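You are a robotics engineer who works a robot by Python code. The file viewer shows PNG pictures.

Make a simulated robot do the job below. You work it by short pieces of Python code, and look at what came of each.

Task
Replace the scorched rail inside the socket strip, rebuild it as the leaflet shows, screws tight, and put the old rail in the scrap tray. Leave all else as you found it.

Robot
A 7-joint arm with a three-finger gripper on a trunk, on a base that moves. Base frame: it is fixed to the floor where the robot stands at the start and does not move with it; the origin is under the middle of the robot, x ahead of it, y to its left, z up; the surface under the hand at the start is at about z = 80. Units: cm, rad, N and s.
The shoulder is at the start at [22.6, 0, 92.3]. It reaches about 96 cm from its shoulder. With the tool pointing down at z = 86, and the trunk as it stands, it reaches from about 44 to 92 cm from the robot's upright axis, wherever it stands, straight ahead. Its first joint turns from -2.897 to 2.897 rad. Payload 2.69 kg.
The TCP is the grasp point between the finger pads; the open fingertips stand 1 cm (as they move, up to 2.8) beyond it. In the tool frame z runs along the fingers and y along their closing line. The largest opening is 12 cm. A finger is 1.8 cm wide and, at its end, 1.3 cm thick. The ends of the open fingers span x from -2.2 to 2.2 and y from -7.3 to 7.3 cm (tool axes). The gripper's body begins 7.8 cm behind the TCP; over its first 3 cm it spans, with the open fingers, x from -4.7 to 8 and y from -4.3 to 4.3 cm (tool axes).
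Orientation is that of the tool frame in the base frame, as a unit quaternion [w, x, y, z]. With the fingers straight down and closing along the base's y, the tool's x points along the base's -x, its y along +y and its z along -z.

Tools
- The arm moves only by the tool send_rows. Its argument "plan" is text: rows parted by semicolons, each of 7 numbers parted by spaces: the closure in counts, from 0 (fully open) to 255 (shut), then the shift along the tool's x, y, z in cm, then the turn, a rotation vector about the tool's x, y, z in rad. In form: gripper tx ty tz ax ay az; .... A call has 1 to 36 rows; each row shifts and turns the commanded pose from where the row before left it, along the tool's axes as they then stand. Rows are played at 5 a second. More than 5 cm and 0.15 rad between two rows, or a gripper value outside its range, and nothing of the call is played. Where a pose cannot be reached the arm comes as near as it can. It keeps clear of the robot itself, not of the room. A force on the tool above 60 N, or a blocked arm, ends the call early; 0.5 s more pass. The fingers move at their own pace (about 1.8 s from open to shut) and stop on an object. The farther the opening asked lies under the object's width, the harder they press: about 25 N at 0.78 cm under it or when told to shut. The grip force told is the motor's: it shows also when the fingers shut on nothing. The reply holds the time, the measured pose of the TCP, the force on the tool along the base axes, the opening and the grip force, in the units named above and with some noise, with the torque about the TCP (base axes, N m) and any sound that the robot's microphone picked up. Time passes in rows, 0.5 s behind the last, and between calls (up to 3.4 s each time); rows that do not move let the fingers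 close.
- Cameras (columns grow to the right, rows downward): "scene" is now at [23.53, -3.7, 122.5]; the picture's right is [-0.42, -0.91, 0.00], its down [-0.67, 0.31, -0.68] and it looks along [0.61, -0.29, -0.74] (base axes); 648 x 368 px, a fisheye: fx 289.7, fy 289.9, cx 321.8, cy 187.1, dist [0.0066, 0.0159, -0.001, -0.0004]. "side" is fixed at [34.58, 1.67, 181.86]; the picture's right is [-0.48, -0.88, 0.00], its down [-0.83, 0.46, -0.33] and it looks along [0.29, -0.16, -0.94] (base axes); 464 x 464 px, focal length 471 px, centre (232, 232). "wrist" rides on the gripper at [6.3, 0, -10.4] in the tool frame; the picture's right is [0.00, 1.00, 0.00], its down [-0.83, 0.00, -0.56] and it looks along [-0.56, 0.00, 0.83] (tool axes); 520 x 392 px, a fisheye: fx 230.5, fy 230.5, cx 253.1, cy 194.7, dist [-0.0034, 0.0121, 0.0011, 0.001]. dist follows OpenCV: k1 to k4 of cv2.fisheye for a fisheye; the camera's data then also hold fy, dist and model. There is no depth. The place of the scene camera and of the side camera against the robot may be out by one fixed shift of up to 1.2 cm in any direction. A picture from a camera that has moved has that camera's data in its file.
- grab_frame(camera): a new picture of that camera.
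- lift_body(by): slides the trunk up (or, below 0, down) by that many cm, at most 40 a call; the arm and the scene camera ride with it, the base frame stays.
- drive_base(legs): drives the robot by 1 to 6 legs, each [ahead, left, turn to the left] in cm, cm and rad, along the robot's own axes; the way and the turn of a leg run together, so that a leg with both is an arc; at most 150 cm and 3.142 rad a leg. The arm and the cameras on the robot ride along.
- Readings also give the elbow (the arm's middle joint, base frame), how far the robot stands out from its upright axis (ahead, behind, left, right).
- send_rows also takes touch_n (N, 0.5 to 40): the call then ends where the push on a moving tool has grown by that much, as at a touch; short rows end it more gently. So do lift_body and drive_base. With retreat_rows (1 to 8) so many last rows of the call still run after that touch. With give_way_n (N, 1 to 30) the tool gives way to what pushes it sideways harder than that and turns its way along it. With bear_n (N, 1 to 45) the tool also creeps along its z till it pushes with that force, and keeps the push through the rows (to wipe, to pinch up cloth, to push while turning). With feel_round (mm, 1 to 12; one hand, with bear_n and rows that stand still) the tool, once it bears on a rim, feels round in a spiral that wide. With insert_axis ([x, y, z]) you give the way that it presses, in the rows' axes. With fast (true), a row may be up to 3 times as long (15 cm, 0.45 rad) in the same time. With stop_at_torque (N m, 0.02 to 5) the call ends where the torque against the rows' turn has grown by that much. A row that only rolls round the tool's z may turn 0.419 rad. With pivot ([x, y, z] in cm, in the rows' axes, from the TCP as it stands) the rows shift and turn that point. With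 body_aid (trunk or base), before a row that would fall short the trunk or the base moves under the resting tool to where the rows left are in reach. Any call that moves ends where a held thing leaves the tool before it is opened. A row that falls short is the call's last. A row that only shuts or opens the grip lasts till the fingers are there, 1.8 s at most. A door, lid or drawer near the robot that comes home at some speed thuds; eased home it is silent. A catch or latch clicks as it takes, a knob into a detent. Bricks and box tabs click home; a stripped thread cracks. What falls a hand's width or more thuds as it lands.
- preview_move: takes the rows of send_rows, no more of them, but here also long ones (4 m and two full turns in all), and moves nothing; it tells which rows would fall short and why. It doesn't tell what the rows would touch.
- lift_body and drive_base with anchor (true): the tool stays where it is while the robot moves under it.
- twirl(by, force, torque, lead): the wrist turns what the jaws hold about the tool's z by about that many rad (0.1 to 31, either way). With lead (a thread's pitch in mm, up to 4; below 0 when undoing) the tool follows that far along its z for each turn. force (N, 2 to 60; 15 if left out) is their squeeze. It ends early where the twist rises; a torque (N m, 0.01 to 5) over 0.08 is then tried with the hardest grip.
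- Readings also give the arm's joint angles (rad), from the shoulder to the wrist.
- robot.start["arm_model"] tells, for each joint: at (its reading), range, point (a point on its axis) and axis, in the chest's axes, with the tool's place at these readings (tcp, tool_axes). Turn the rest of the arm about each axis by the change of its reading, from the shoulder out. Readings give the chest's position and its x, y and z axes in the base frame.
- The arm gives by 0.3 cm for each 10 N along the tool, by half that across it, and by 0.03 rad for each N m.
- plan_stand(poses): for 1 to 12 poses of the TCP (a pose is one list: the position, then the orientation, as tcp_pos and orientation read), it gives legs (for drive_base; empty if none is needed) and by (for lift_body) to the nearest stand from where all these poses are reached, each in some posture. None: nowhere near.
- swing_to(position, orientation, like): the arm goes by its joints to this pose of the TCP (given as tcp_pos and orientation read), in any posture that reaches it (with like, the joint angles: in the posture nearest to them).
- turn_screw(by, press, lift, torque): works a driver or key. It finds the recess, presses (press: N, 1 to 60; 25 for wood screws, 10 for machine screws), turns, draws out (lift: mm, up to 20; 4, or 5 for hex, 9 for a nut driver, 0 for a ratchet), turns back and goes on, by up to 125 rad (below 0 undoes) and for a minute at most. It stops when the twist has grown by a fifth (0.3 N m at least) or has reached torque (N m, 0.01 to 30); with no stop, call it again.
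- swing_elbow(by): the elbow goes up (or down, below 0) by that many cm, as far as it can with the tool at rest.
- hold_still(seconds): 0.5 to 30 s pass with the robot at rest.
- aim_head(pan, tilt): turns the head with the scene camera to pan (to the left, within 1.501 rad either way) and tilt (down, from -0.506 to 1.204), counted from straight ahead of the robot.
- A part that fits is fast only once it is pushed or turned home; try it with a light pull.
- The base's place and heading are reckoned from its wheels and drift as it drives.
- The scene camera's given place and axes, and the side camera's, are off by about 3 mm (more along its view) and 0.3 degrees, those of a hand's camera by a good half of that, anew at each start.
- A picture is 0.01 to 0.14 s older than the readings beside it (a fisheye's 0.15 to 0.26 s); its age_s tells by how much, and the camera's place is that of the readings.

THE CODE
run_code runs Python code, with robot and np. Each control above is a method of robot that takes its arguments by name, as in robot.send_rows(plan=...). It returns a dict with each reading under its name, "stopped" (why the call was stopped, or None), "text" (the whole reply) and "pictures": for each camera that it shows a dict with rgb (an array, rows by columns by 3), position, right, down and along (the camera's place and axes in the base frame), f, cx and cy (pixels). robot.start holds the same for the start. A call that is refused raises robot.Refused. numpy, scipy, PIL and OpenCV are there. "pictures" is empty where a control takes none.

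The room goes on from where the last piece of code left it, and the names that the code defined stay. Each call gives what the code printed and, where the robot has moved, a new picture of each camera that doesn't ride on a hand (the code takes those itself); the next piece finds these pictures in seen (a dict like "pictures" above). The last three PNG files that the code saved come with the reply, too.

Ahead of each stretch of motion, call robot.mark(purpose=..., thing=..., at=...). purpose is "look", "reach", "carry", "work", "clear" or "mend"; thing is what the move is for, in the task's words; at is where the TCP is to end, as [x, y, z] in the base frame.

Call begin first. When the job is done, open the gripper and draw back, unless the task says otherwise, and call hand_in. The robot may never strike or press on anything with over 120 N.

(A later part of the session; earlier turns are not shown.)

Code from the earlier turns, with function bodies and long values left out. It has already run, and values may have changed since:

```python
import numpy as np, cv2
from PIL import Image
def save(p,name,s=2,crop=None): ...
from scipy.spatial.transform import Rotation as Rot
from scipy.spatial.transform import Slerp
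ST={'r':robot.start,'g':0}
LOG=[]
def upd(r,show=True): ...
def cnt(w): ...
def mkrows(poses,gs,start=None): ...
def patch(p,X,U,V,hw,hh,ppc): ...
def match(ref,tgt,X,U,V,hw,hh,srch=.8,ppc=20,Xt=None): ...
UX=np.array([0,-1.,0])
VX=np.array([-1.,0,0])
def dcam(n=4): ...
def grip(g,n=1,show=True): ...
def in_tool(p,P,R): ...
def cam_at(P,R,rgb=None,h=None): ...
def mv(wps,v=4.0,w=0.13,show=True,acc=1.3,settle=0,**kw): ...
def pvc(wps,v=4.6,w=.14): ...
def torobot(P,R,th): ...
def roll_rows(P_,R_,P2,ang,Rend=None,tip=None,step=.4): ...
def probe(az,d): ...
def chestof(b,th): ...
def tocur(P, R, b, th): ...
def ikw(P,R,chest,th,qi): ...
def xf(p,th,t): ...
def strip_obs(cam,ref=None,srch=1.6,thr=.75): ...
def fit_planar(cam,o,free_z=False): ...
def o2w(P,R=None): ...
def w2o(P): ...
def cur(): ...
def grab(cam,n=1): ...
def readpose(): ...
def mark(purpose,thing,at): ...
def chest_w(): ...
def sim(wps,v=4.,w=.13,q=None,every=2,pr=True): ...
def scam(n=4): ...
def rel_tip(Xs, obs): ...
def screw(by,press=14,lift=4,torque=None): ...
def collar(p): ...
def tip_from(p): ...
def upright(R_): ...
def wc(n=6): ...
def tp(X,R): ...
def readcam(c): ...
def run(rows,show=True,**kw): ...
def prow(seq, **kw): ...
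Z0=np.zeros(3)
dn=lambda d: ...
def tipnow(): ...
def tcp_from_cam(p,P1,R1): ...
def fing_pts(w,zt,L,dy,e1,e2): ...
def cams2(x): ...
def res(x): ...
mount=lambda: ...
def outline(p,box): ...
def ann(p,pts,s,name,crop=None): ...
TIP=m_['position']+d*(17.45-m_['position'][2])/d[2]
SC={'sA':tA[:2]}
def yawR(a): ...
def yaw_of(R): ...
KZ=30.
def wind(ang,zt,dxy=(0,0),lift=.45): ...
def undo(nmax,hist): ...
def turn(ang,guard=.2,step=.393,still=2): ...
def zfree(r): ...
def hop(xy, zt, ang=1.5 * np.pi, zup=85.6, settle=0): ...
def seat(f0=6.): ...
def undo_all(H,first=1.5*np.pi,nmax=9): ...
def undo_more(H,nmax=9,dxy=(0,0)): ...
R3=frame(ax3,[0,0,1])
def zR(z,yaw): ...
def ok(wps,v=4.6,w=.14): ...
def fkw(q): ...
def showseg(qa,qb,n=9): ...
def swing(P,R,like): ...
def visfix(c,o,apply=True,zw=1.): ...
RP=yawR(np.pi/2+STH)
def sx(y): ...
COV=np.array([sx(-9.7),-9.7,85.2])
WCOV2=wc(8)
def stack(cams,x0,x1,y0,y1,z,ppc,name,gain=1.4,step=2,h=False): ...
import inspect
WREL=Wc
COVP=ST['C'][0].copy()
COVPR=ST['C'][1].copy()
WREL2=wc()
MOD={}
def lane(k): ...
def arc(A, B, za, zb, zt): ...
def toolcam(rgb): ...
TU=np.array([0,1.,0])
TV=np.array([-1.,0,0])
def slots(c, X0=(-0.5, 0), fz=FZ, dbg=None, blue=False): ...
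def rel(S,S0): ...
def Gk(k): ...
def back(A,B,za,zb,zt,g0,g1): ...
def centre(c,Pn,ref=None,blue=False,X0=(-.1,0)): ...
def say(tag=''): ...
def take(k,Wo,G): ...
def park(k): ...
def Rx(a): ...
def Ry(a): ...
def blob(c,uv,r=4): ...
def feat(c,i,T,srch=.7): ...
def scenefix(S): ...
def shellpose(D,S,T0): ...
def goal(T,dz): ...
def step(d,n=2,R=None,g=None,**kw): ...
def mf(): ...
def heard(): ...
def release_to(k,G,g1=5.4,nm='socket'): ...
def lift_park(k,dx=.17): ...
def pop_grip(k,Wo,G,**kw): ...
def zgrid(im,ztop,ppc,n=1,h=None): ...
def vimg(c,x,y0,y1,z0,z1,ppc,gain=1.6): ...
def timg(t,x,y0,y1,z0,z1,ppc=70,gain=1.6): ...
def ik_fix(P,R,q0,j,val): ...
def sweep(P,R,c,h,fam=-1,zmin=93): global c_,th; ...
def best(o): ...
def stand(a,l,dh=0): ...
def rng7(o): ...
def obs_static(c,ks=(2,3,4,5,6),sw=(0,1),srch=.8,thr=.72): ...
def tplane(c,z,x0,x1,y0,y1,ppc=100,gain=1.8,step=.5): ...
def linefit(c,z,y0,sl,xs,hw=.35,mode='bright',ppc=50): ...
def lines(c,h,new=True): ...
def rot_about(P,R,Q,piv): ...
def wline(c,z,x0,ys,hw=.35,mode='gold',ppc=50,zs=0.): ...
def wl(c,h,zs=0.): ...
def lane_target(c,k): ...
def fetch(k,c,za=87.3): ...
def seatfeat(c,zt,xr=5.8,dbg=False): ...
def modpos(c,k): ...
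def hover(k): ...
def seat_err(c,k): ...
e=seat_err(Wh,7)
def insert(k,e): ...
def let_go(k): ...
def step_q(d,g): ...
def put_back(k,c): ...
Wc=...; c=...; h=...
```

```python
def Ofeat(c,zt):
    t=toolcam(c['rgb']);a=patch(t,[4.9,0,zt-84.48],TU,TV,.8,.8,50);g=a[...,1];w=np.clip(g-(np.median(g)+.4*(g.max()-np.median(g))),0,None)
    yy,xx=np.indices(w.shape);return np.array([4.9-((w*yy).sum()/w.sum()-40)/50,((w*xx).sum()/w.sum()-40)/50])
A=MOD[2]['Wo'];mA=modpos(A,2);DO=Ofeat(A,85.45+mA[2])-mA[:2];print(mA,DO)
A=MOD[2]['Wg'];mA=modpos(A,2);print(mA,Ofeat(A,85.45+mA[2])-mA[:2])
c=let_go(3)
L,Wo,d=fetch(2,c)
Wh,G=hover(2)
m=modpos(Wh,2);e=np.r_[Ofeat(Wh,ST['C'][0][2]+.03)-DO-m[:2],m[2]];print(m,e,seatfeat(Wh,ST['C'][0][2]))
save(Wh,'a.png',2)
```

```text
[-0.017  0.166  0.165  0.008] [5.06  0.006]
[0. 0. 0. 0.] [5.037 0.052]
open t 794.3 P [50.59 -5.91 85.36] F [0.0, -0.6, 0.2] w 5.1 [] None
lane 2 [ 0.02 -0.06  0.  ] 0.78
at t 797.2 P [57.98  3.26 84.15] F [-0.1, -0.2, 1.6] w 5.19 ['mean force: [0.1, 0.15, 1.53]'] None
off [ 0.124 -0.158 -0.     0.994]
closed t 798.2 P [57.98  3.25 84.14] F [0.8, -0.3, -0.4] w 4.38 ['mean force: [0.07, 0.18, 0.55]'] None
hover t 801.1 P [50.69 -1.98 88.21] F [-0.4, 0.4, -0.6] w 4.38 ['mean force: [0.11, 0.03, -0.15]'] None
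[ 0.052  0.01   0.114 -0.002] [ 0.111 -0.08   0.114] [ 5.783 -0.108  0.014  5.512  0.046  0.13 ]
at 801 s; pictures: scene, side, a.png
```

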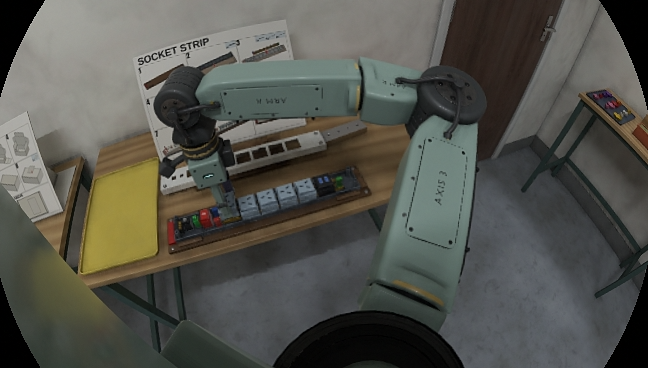

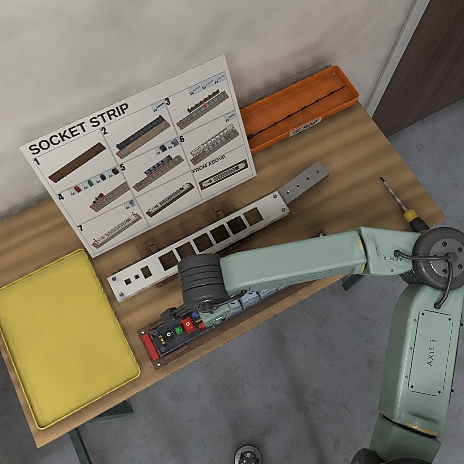

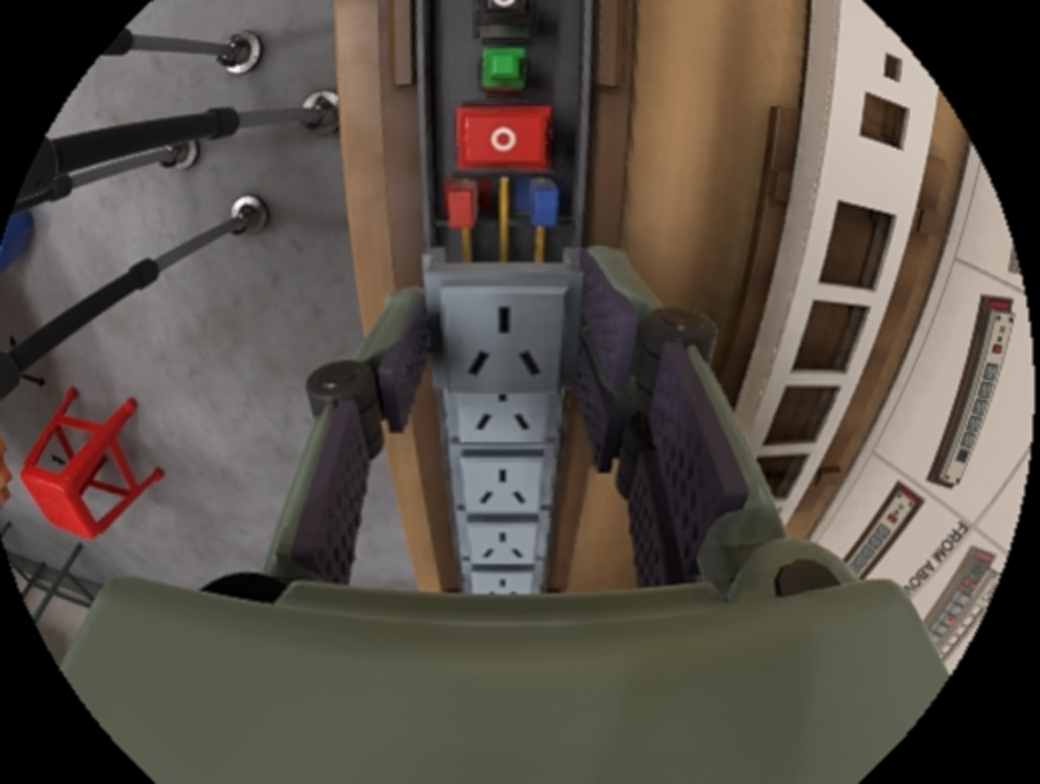

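```python
e=np.array([.1,-.07,.1])
h=insert(2,e);print(h)
Wc=wc(8);save(Wc,'a.png',2)
m=modpos(Wc,2);print(m,Ofeat(Wc,85.45+m[2])-DO-m[:2])
```

```text
in t 803.0 P [50.56 -1.84 85.77] F [1.1, 0.7, -1.2] w 4.38 [] None
push t 804.7 P [50.66 -1.91 85.5 ] F [-0.4, -0.7, 7.8] w 4.38 ['mean force: [0.17, -0.59, 7.9]', 'heard: snap'] None
[-0.02, 0.01, 0.01]
snap
[ 0.049  0.011  0.118 -0.002] [ 0.02 -0.02]
at 805 s; pictures: scene, side, a.png
```

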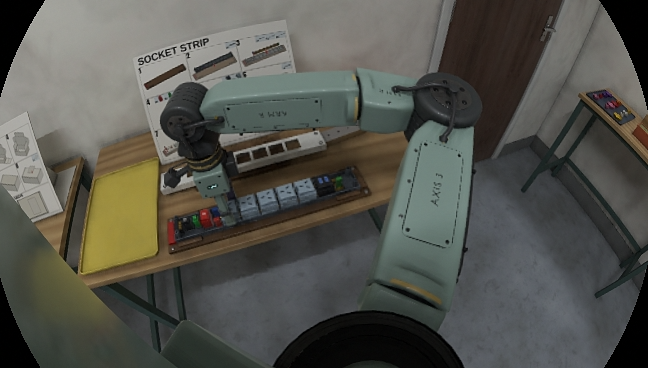

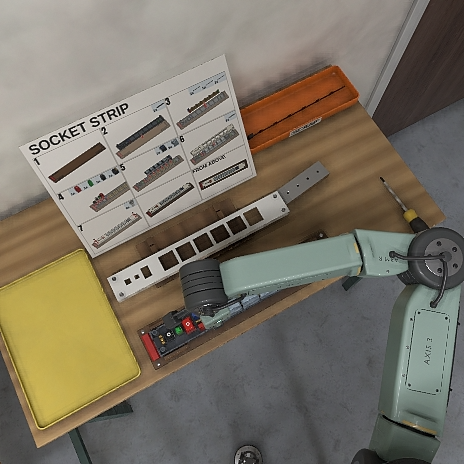

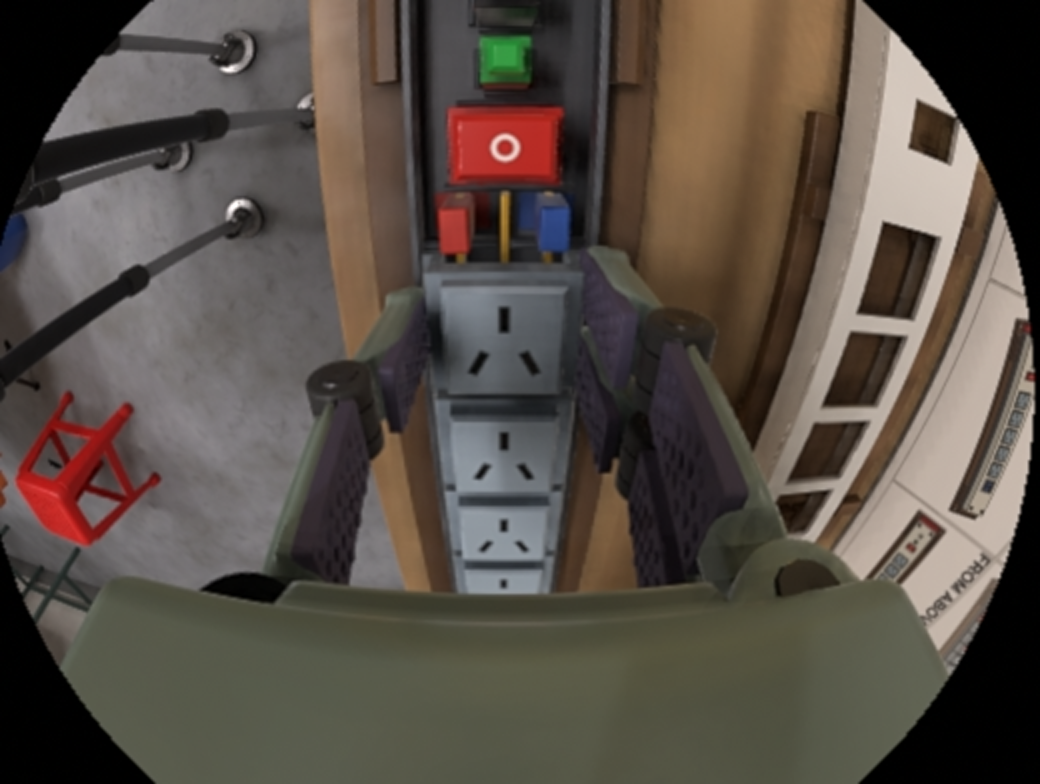

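```python
c=let_go(2)
# cover as seen from here against its teach picture
refc=cam_at(COVP,COVPR,WREL2['rgb'])
CZ=83.43
for X in ([64.9,-1.45,CZ],[64.9,-5.6,CZ]):
    Y,cc=match(refc,c,np.array(X),UX,VX,2.2,1.0,.7);print(None if Y is None else (Y-X).round(2),cc)
P=ST['C'][0];C=COVP+[-.03,-.17,0]
mark('reach','cover',C)
w=arc(P,C,87.5,87.2,88.8);gs=[ST['g'],cnt(6.0),cnt(6.7),cnt(6.7),cnt(6.7)]
mv([(p,r,g) for (p,r),g in zip(w,gs)],v=3,acc=1.1,settle=3,show=False);say()
Wc=wc(8);save(Wc,'a.png',2)
Image.fromarray(np.hstack([tplane(cc_,.9,-14,9,-4,4,40,1.0,1) for cc_ in (WREL2,Wc,WCOV2)])).save('b.png')
```

```text
open t 805.4 P [50.59 -1.86 85.44] F [-0.5, -1.0, 0.4] w 5.13 [] None
[-0.53 -0.02  0.  ] 0.90916336
[ 0.12 -0.06  0.  ] 0.9259495
 t 808.1 P [65.05 -6.83 84.33] F [-0.7, 0.0, 0.5] w 6.68 ['mean force: [-0.1, 0.08, -0.19]'] None
at 808 s; pictures: scene, side, a.png, b.png
```

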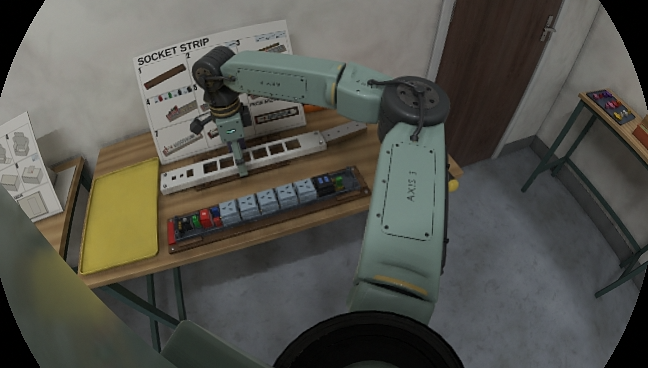

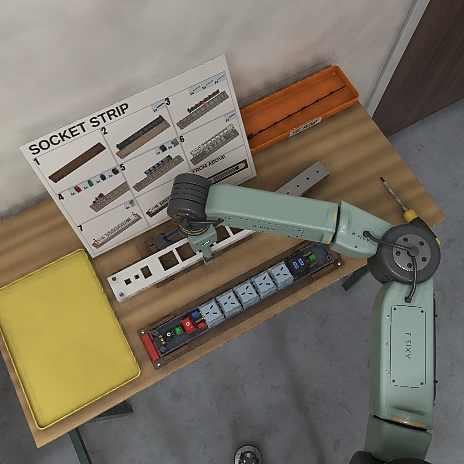

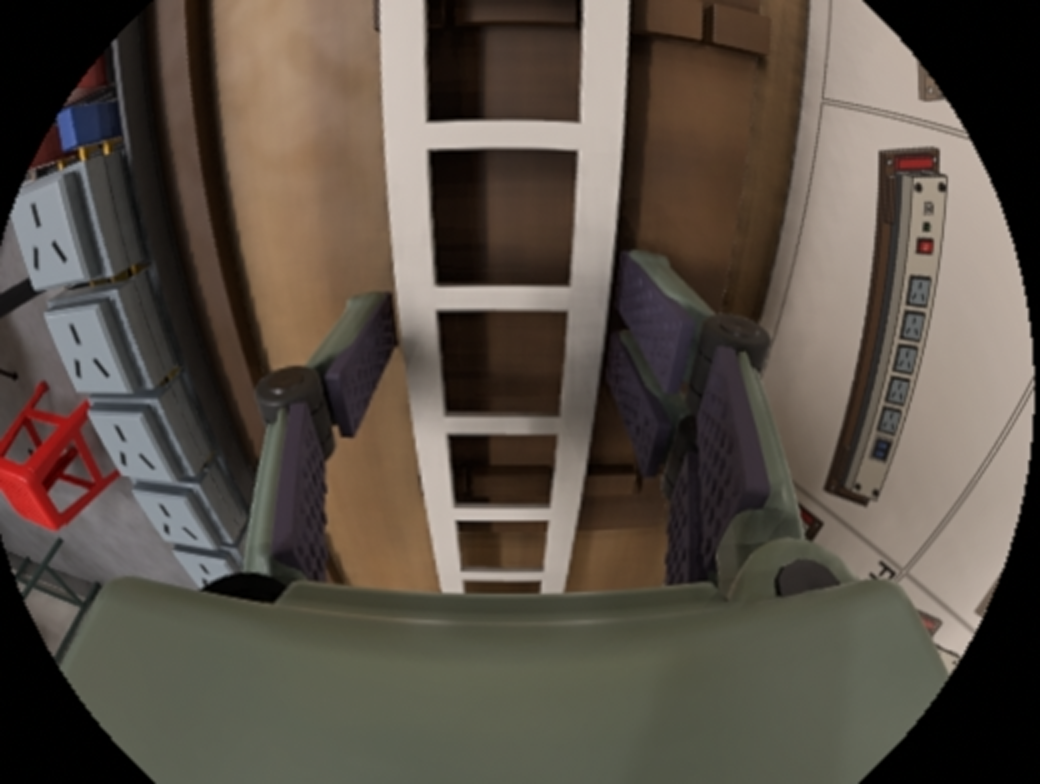

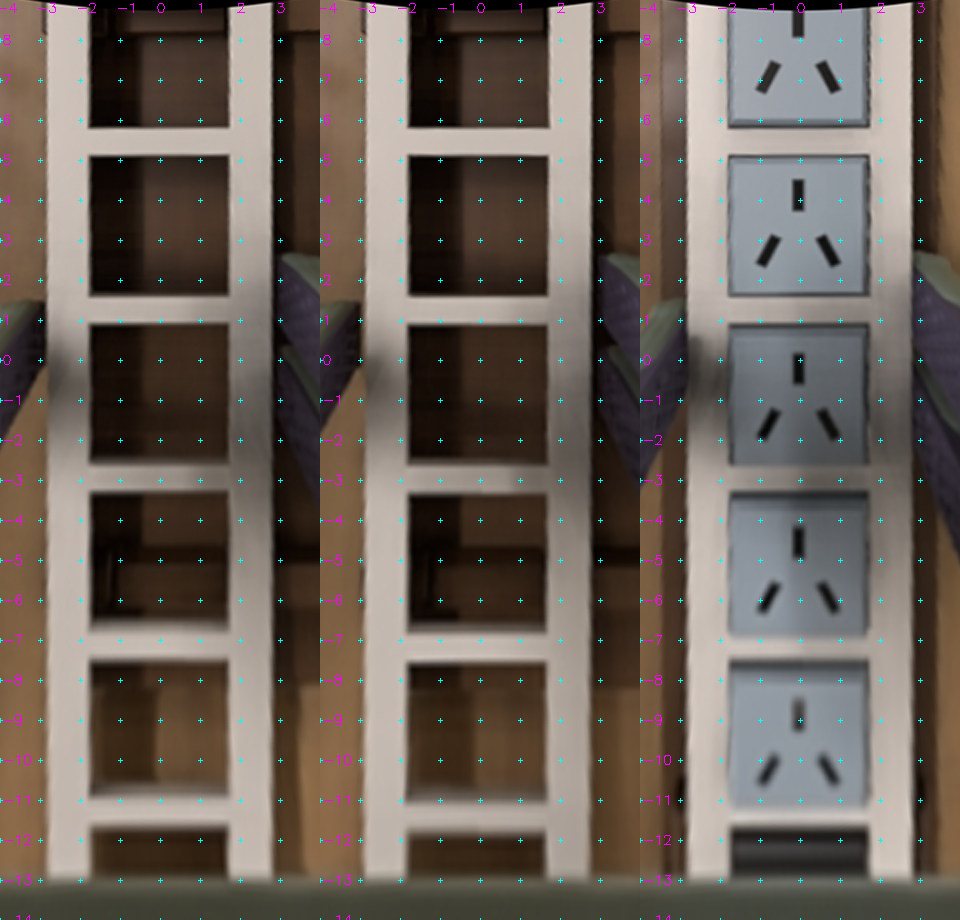

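```python
grip(255,2,show=False);say('closed')
WC0=wc(8)
P=ST['C'][0];CT=COV+[-.08,-.17,0]
mark('carry','cover',CT)
r=mv([(P+[0,0,1.0],RP)],v=.4,touch_n=4,show=False);say('lift')
if not r['stopped']:
    wps=[(P+[0,0,2.9],RP),(np.r_[P[:2]*.8+CT[:2]*.2,89.0],RP),(np.r_[P[:2]*.15+CT[:2]*.85,89.0],RP),(CT+[0,0,2.85],RP)]
    mv(wps,v=2.0,acc=.7,settle=4,show=False);say('hover');print(ST['r']['torque'])
Wc=wc(8);Sv=scam(8);Dv=dcam(8);save(Wc,'a.png',2);save(Sv,'b.png',5,(150,130,400,270))
def cover_line(c,z=.9):
    # window centres in the tool frame
    t=toolcam(c['rgb']);r=toolcam(WCOV2['rgb']);out=[]
    for x in (5.5,1.3,-2.9,-7.1,-11.3):
        row=[]
        for yy in (-2.3,2.25):
            a=patch(t,[x-2.1 if x>-11 else x+1.2,yy,z],TU,TV,.9,.5,50).mean(2).mean(0)
            w=np.clip((a-a.min())/(a.max()-a.min())-.4,0,.2);row.append(yy+((w*np.arange(len(a))).sum()/w.sum()-45)/50)
        out.append((x-2.1 if x>-11 else x+1.2,np.mean(row)))
    p=np.array(out);return np.polyfit(p[:,0],p[:,1],1)[::-1],p[:,1].round(3)
def face_line(c,fz):
    out=[]
    for x in (3.6,-.55,-4.7,-8.85):
        try:
            s=slots(c,(x,0),fz)
            if len(s)==3: out.append((x,*s.mean(0)))
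        except Exception as e: pass
    return np.array(out)
print(cover_line(WREL),cover_line(WC0),cover_line(Wc))
print(face_line(WCOV2,.48));print(face_line(Wc,.48+2.85))
Image.fromarray(np.hstack([tplane(WCOV2,.48,-14,9,-4,4,40,1.2,1),tplane(Wc,.48+2.85,-14,9,-4,4,40,1.5,1),tplane(Wc,.9,-14,9,-4,4,40,1.2,1)])).save('c.png')
```

```text
closed t 809.1 P [65.05 -6.82 84.35] F [-0.5, 0.4, 0.4] w 5.6 ['mean force: [-0.01, 0.17, 0.02]'] None
lift t 810.4 P [64.96 -6.91 85.14] F [-0.1, 0.3, -0.8] w 5.6 [] None
hover t 814.1 P [50.69 -9.78 88.02] F [-0.1, -0.8, -1.8] w 5.6 ['mean force: [-0.06, -0.06, -0.82]'] None
[-0.01, -0.02, 0.03]
(array([-0.068, -0.003]), array([-0.079, -0.066, -0.051, -0.043, -0.039])) (array([-0.068,  0.   ]), array([-0.071, -0.062, -0.07 , -0.066, -0.072])) (array([-0.042,  0.003]), array([-0.071,  0.021, -0.073, -0.074, -0.073]))
[[ 3.6    3.299 -0.048]
 [-0.55  -0.884 -0.04 ]
 [-4.7   -5.037 -0.039]
 [-8.85  -9.213 -0.04 ]]
[]
at 814 s; pictures: scene, side, a.png, b.png, c.png
```

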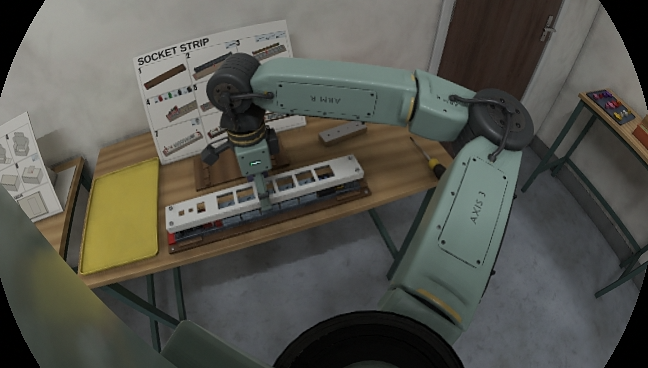

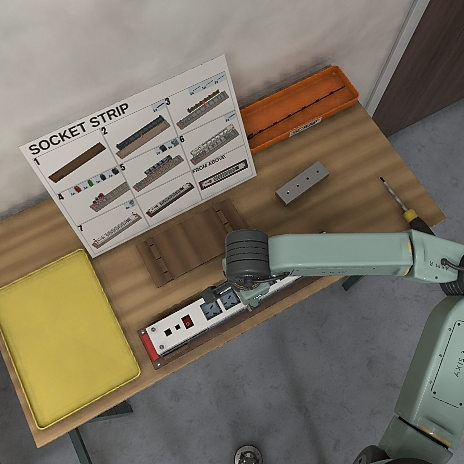

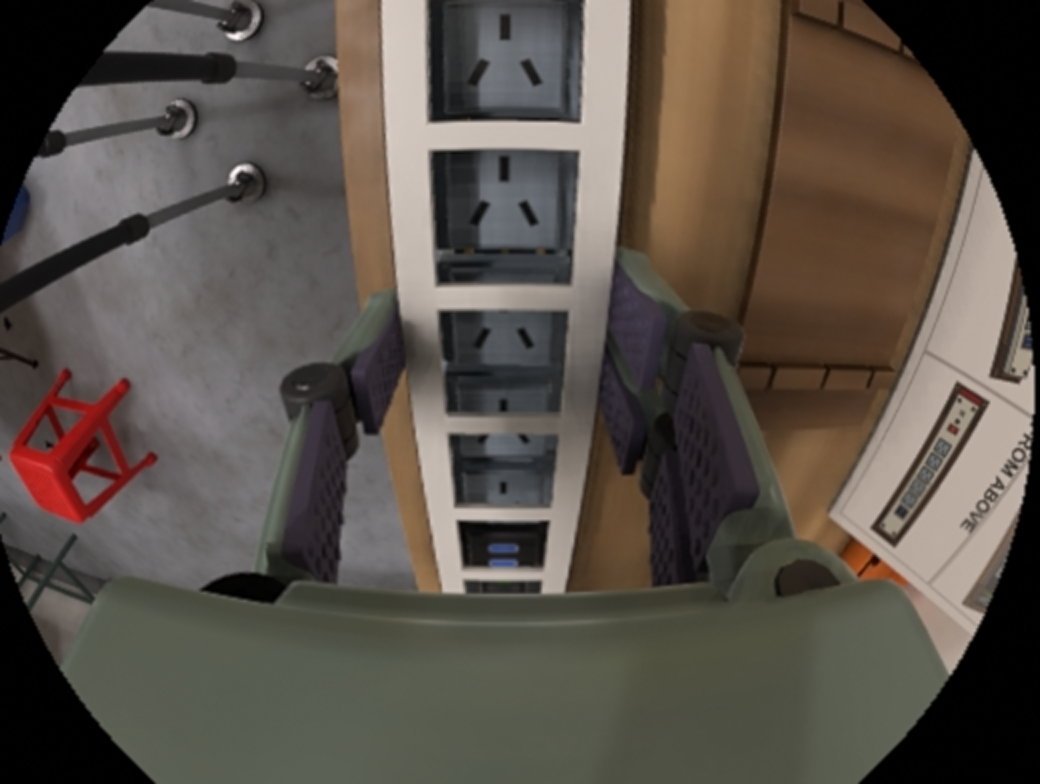

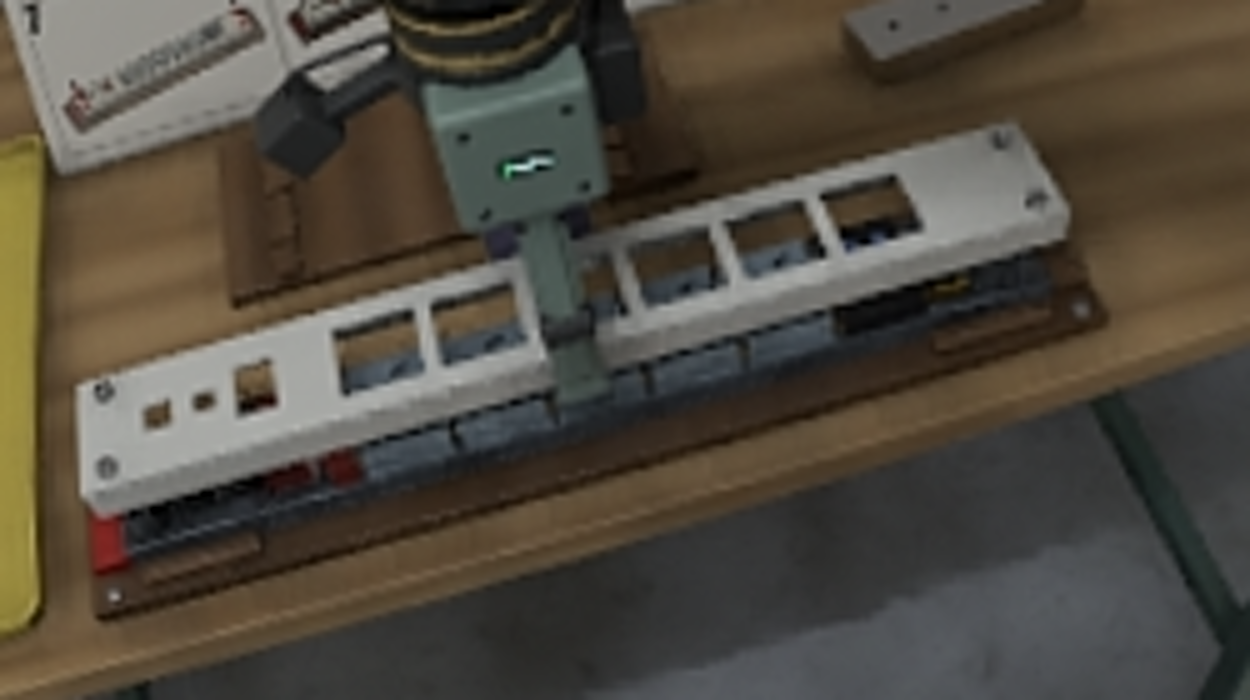

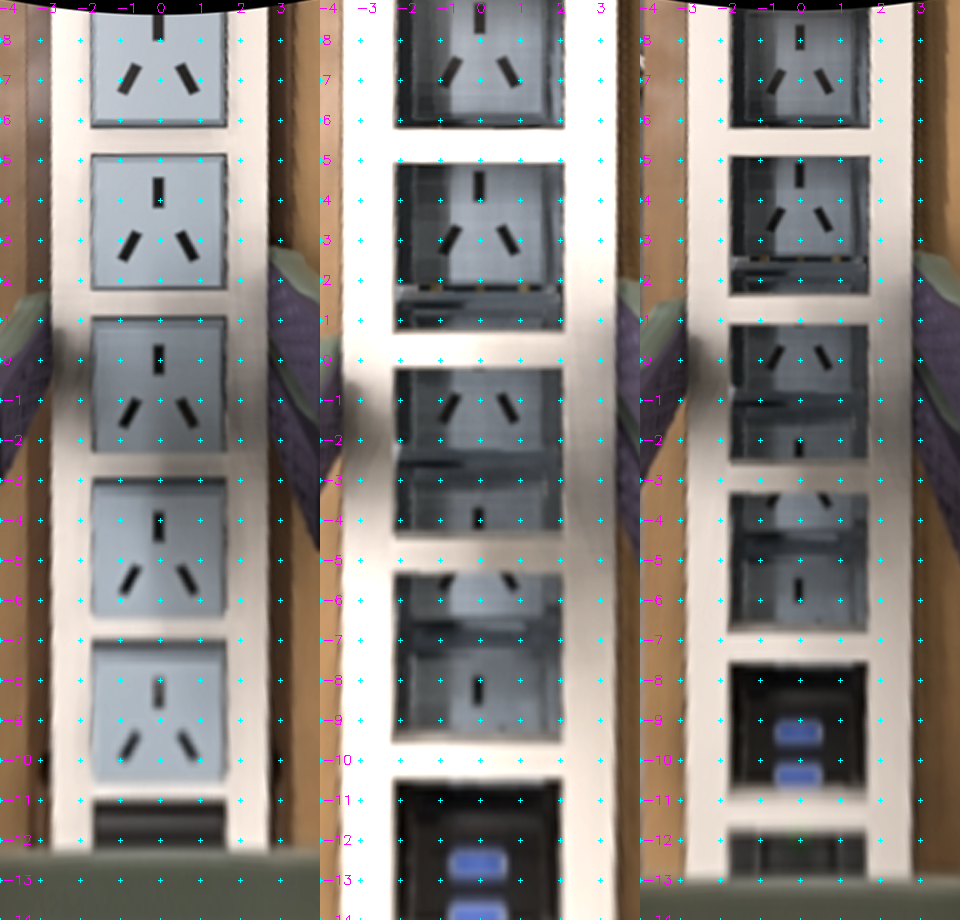

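```python
P,R=ST['C'];A=P+[0,.15,0]
r=mv([(A+[0,0,-.6],RP),(np.r_[A[:2],86.1],RP)],v=.45,touch_n=3,settle=3,show=False);say('part');print(r['torque'])
Wc=wc(8);zt=ST['C'][0][2]
print(cover_line(Wc));print(face_line(Wc,zt-84.72))
Image.fromarray(np.hstack([tplane(WCOV2,.48,-14,9,-4,4,40,1.2,1),tplane(Wc,zt-84.72,-14,9,-4,4,40,1.2,1)])).save('c.png')
```

```text
part t 816.3 P [50.71 -9.62 86.04] F [0.1, -0.6, -0.3] w 5.6 ['mean force: [-0.28, -0.08, -0.72]'] None
[-0.03, 0.02, 0.03]
(array([-0.001,  0.005]), array([-0.007,  0.03 , -0.026, -0.051, -0.057]))
[[ 3.6    3.286 -0.06 ]
 [-0.55  -0.942 -0.068]
 [-4.7   -5.154 -0.075]
 [-8.85  -9.392 -0.093]]
at 816 s; pictures: scene, side, c.png
```

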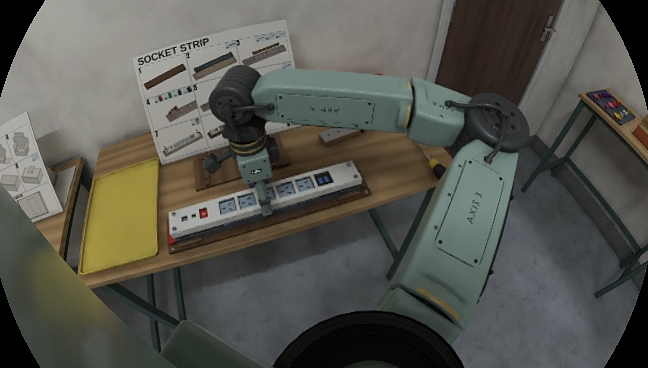

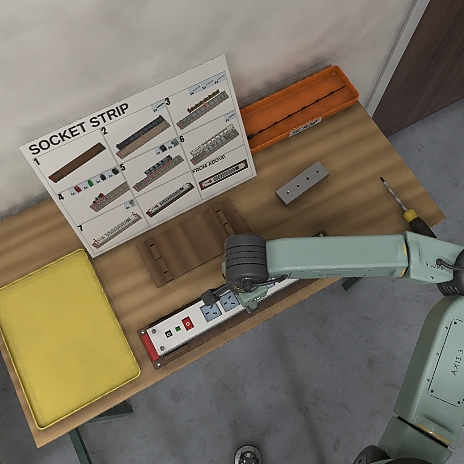

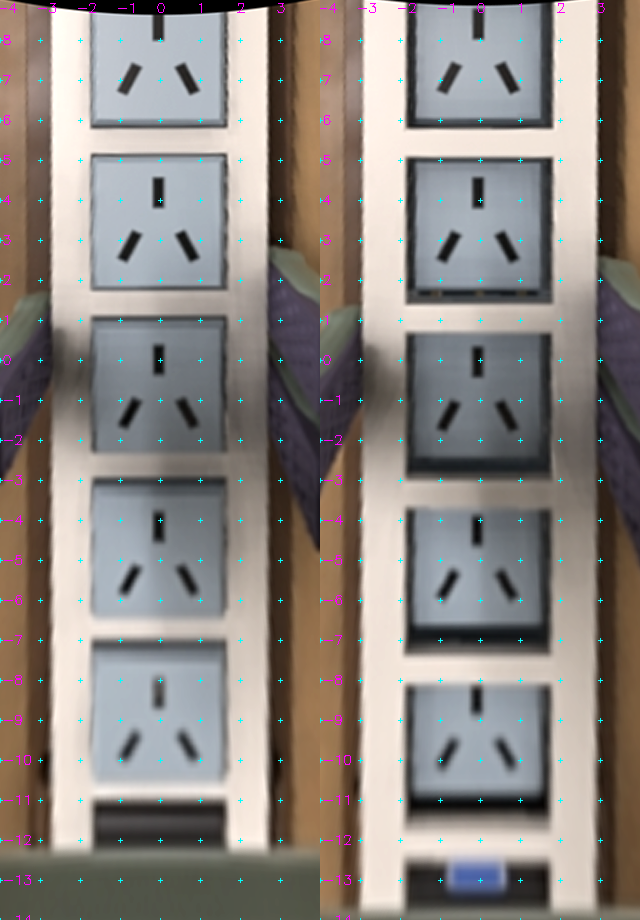

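```python
P,R=ST['C']
mark('work','cover',np.r_[P[:2],85.2])
r=mv([(np.r_[P[0]-.02,P[1],85.0],RP)],v=.18,touch_n=9,settle=3,show=False);say();print(r['torque'])
Wc=wc(8);Sv=scam(8);S1=scenefix(Sv)
print(face_line(Wc,.48))
Image.fromarray(np.hstack([tplane(WCOV2,.48,-14,9,-4,4,40,1.2,1),tplane(Wc,.48,-14,9,-4,4,40,1.2,1)])).save('c.png')
save(Sv,'b.png',5,(150,140,400,270))
Image.fromarray(vimg(S1,47.8,-32,13,80,87,27,1.4)).save('a.png')
```

```text
t 818.9 P [50.69 -9.62 85.22] F [-0.6, -1.4, 4.9] w 5.6 ['mean force: [-0.29, -0.43, 4.85]'] None
[0.0, 0.03, -0.01]
scene fix 2 [-0.1  -0.17 -0.16] 0.14
[[ 3.6    3.321 -0.042]
 [-0.55  -0.868 -0.047]
 [-4.7   -5.044 -0.06 ]
 [-8.85  -9.233 -0.077]]
at 819 s; pictures: scene, side, c.png, b.png, a.png
```

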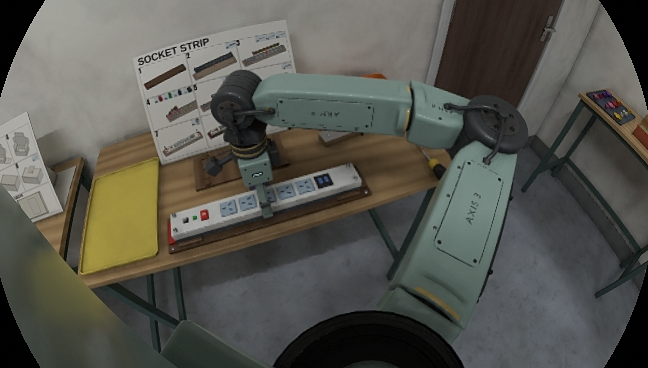

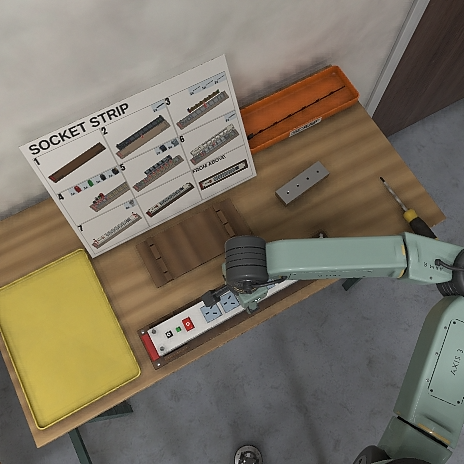

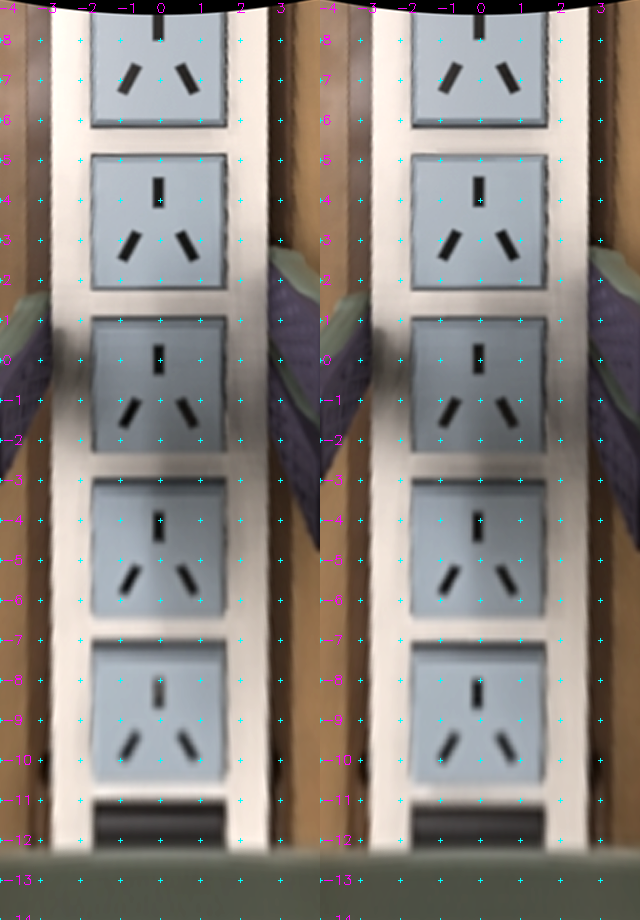

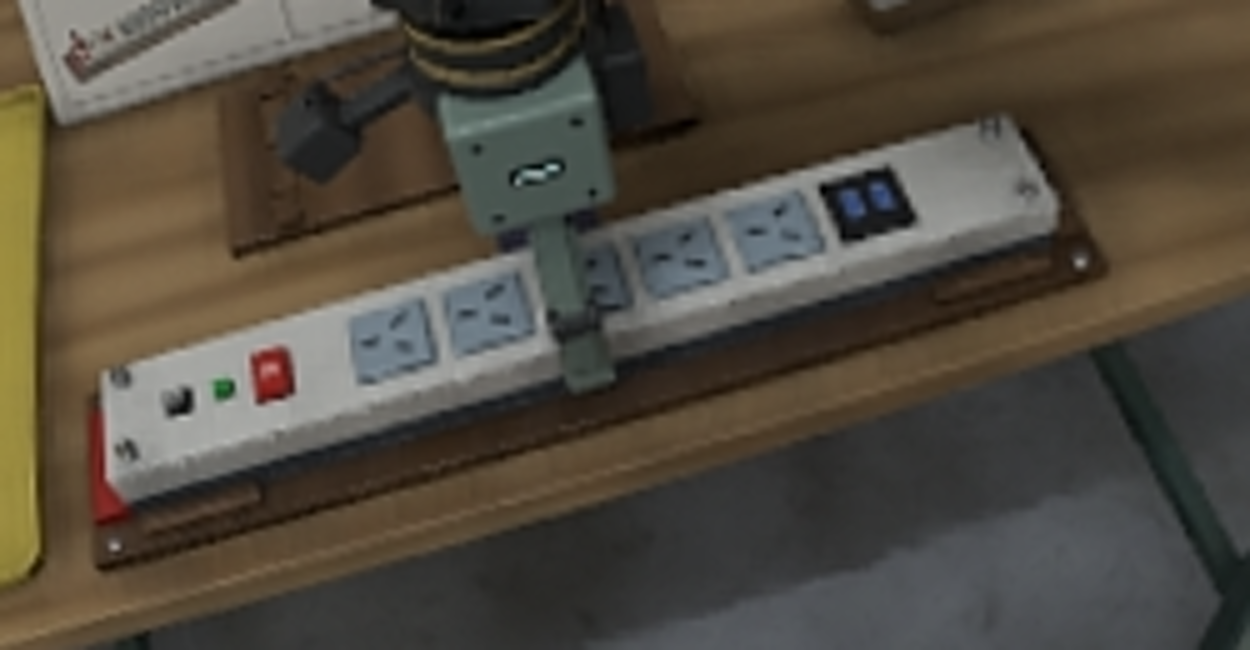

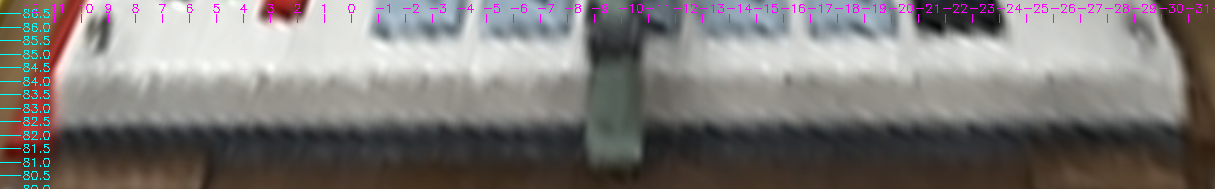

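```python
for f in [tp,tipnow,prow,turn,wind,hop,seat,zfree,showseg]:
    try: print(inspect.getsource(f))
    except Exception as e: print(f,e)
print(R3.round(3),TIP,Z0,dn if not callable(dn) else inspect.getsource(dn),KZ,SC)
Dv=dcam(8)
stack([Dv,S1],37,63,-58,-46,81.75,34,'a.png',gain=1.3,step=2,h=True)
print(ST['r']['joint angles'],ST['r']['elbow'],chest_w())
for i,l in enumerate(LOG):
    if 520<l['time_s']<566: print(i,l['time_s'],l['tcp_pos'],l['orientation'],l['gripper_width'],l.get('joint angles'))
```

```text
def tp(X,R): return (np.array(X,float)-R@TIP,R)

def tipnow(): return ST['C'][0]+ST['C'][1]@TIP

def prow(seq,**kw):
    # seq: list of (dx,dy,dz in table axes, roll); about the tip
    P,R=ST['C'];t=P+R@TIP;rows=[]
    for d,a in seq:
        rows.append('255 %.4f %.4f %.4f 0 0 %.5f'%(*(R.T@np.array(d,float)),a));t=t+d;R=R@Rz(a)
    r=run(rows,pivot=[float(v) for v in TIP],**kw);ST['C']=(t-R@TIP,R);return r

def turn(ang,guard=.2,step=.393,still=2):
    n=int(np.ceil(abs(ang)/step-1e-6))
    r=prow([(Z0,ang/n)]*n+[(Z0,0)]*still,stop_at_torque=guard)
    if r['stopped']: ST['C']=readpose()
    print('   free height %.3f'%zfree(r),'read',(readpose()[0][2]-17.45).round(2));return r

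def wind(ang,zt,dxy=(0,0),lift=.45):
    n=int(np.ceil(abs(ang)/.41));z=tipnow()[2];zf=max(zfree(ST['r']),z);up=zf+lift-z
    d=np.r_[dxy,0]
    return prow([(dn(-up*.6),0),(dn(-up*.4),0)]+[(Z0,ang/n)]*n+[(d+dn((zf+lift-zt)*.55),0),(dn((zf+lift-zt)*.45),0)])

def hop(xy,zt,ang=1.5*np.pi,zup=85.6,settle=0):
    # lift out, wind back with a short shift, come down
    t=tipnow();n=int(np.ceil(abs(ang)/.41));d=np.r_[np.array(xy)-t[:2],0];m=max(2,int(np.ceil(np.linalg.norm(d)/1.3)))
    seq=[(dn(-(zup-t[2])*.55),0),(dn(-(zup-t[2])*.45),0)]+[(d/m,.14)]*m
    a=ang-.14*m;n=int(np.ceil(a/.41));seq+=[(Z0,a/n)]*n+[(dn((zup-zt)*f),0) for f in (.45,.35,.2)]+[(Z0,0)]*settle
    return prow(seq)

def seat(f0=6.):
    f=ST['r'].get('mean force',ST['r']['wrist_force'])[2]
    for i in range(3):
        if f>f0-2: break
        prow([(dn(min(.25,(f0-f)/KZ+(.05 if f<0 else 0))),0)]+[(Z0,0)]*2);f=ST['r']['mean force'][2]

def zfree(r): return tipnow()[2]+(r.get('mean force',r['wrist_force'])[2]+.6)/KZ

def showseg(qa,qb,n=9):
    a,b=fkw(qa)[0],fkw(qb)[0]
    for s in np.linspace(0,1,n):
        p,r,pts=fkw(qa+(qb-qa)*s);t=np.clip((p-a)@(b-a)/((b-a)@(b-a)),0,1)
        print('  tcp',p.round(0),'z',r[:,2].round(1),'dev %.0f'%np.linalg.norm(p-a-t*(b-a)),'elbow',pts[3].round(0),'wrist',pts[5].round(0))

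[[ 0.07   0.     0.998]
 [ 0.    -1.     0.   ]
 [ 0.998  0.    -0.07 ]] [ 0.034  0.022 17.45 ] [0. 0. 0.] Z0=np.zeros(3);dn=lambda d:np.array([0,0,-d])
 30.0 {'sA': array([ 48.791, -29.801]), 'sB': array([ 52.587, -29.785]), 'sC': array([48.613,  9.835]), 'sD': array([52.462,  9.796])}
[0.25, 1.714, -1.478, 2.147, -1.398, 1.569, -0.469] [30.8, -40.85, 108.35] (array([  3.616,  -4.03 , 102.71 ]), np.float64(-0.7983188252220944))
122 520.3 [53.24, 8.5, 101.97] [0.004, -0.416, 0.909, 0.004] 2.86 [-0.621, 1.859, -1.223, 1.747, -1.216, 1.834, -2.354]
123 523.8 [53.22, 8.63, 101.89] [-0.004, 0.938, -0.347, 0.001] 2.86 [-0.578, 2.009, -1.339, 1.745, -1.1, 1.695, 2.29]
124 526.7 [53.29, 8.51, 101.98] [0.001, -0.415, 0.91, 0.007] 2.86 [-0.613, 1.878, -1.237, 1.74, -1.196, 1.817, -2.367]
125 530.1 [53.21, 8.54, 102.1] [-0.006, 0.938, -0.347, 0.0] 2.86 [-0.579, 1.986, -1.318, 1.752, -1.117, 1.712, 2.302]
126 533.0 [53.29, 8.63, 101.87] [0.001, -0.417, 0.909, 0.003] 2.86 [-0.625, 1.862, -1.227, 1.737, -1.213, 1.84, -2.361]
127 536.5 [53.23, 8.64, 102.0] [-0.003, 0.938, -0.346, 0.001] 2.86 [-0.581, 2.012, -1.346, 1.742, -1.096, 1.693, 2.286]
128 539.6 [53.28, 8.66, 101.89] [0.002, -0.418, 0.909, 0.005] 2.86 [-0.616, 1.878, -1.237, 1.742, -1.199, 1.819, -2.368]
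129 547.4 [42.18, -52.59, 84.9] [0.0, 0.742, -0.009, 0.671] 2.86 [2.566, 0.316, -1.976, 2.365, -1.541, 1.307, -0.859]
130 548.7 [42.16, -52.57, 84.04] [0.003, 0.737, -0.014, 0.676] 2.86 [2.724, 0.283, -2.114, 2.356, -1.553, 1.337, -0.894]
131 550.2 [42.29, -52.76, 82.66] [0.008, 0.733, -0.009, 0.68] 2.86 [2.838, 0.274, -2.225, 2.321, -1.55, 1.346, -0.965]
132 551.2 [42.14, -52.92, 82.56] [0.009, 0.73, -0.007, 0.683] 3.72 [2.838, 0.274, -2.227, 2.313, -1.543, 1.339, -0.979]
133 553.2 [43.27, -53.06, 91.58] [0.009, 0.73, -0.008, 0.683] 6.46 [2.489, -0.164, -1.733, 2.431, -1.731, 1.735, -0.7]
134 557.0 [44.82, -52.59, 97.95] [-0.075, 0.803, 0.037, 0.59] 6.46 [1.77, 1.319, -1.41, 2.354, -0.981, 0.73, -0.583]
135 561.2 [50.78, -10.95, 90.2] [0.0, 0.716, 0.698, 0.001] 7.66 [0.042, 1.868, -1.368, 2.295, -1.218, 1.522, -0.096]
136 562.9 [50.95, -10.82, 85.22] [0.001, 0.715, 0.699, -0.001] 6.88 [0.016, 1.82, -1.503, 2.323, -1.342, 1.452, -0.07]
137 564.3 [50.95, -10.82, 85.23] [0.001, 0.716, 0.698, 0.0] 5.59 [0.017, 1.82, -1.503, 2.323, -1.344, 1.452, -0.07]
at 819 s; pictures: a.png
```

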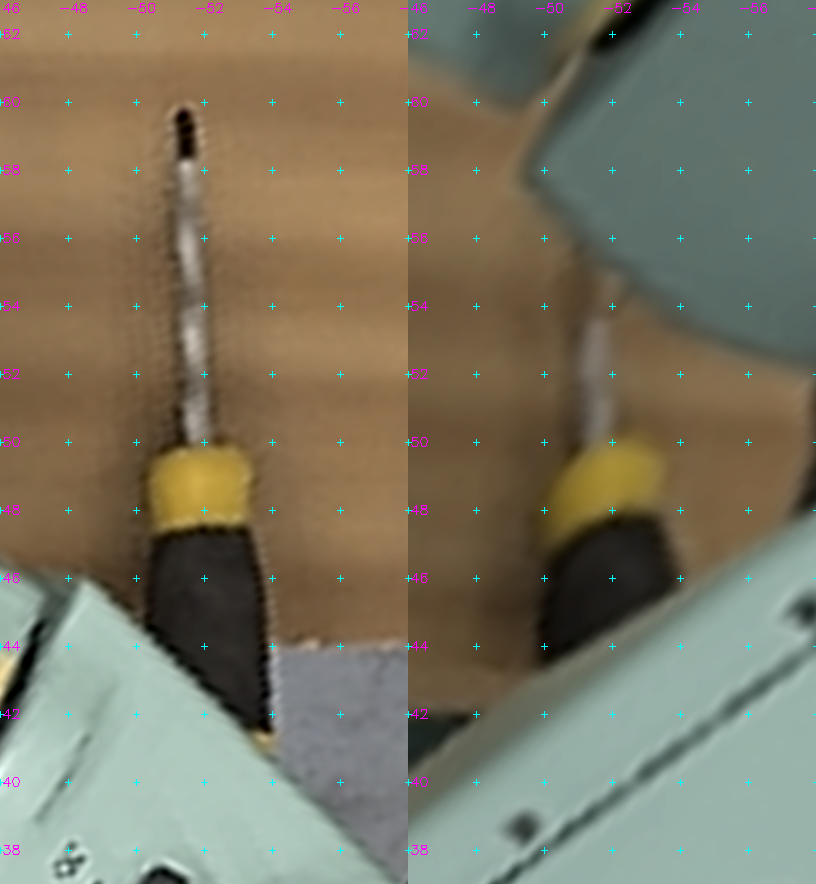

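```python
P=ST['C'][0]
def mid(Ra,Rb,f): return Slerp([0,1],Rot.from_matrix(np.array([Ra,Rb])))(f).as_matrix()
DH=np.array([39.5,-52.05,86.0])
wps=[(P+[0,0,4.2],RP),([49.5,-20,94],mid(RP,R3,.18)),([45,-43,95],mid(RP,R3,.68),cnt(5.2)),([40.5,-51,89.5],mid(RP,R3,.95)),(DH,R3)]
q,mt=sim(wps+[([41.2,-52.05,81.9],R3)],every=2)
print(ok(wps+[([41.2,-52.05,81.9],R3)]))
```

```text
[ 0.25  1.72 -1.46  2.15 -1.38  1.58 -0.47] e 0.00 elbow [ 31. -40. 109.] tcp [50.5 -9.7 86.1]
[ 0.33  1.75 -1.33  2.15 -1.31  1.6  -0.46] e 0.00 elbow [ 29. -42. 110.] tcp [ 50.4 -10.9  90.9]
[ 0.6   1.66 -1.21  2.2  -1.32  1.56 -0.54] e 0.00 elbow [ 20. -46. 107.] tcp [ 49.7 -18.2  93.7]
[ 0.85  1.51 -1.15  2.23 -1.35  1.48 -0.61] e 0.00 elbow [ 11. -47. 102.] tcp [ 48.8 -25.   94.4]
[ 1.03  1.35 -1.13  2.22 -1.38  1.41 -0.68] e 0.00 elbow [  4. -46.  96.] tcp [ 47.8 -31.3  94.7]
[ 1.18  1.2  -1.11  2.18 -1.38  1.33 -0.73] e 0.00 elbow [  0. -44.  91.] tcp [ 46.6 -37.1  94.9]
[ 1.29  1.05 -1.11  2.13 -1.38  1.26 -0.76] e 0.00 elbow [ -2. -41.  86.] tcp [ 45.3 -42.1  95. ]
[ 1.4   0.89 -1.12  2.1  -1.39  1.18 -0.77] e 0.00 elbow [ -4. -37.  81.] tcp [ 43.5 -46.5  94. ]
[ 1.53  0.69 -1.17  2.08 -1.42  1.11 -0.81] e 0.00 elbow [ -3. -31.  76.] tcp [ 41.2 -50.1  90.8]
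[ 1.69  0.46 -1.27  2.02 -1.45  1.11 -0.92] e 0.00 elbow [ -1. -24.  71.] tcp [ 39.6 -52.   84.9]
[ 1.69  0.41 -1.3   1.97 -1.48  1.1  -0.99] e 0.00 elbow [  1. -23.  70.] tcp [ 41.2 -52.   81.9]
True
at 819 s; pictures: scene, side
```

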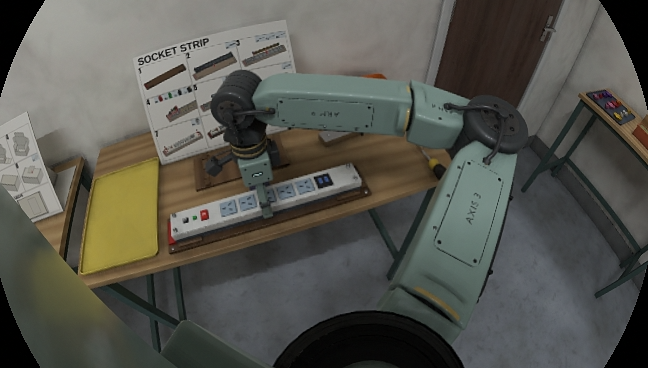

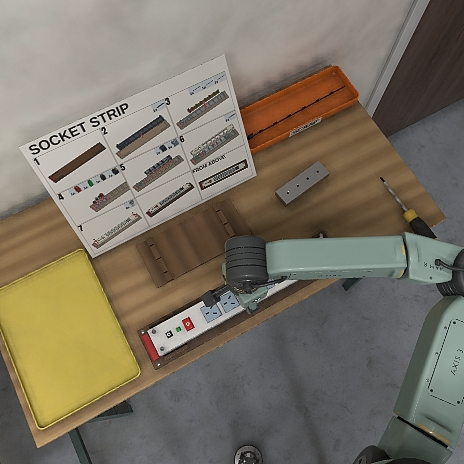

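```python
c_,th=chest_w();qn=np.array(ST['r']['joint angles'])
q=np.array([1.69,.41,-1.3,1.97,-1.48,1.1,-.99]);sol=[]
for v in np.arange(.4,2.15,.2):
    q,e,E=ik_fix([41.2,-52.05,81.9],R3,q,1,v);print(q.round(2),'e %.3f'%e,E.round(0));sol.append(q.copy())
```

```text
[ 1.68  0.4  -1.29  1.97 -1.49  1.11 -0.99] e 0.000 [  1. -23.  70.]
[ 1.76  0.6  -1.49  1.97 -1.33  0.91 -1.03] e 0.000 [ -5. -26.  73.]
[ 1.76  0.8  -1.63  1.97 -1.14  0.72 -1.12] e 0.000 [ -9. -28.  77.]
[ 1.73  1.   -1.74  1.97 -0.85  0.55 -1.31] e 0.000 [-12. -31.  83.]
[ 1.68  1.2  -1.86  1.97 -0.4   0.43 -1.66] e 0.000 [-13. -34.  89.]
[ 1.6   1.4  -1.98  1.97  0.23  0.41 -2.19] e 0.000 [-13. -37.  95.]
[ 1.5   1.6  -2.12  1.97  0.77  0.52 -2.63] e 0.000 [-11. -40. 102.]
[ 1.35  1.8  -2.31  1.97  1.14  0.72 -2.88] e 0.000 [ -7. -42. 109.]
[ 1.09  2.   -2.6   1.97  1.43  1.03 -2.99] e 0.000 [  2. -44. 115.]
at 819 s; pictures: none, as the robot has not moved
```

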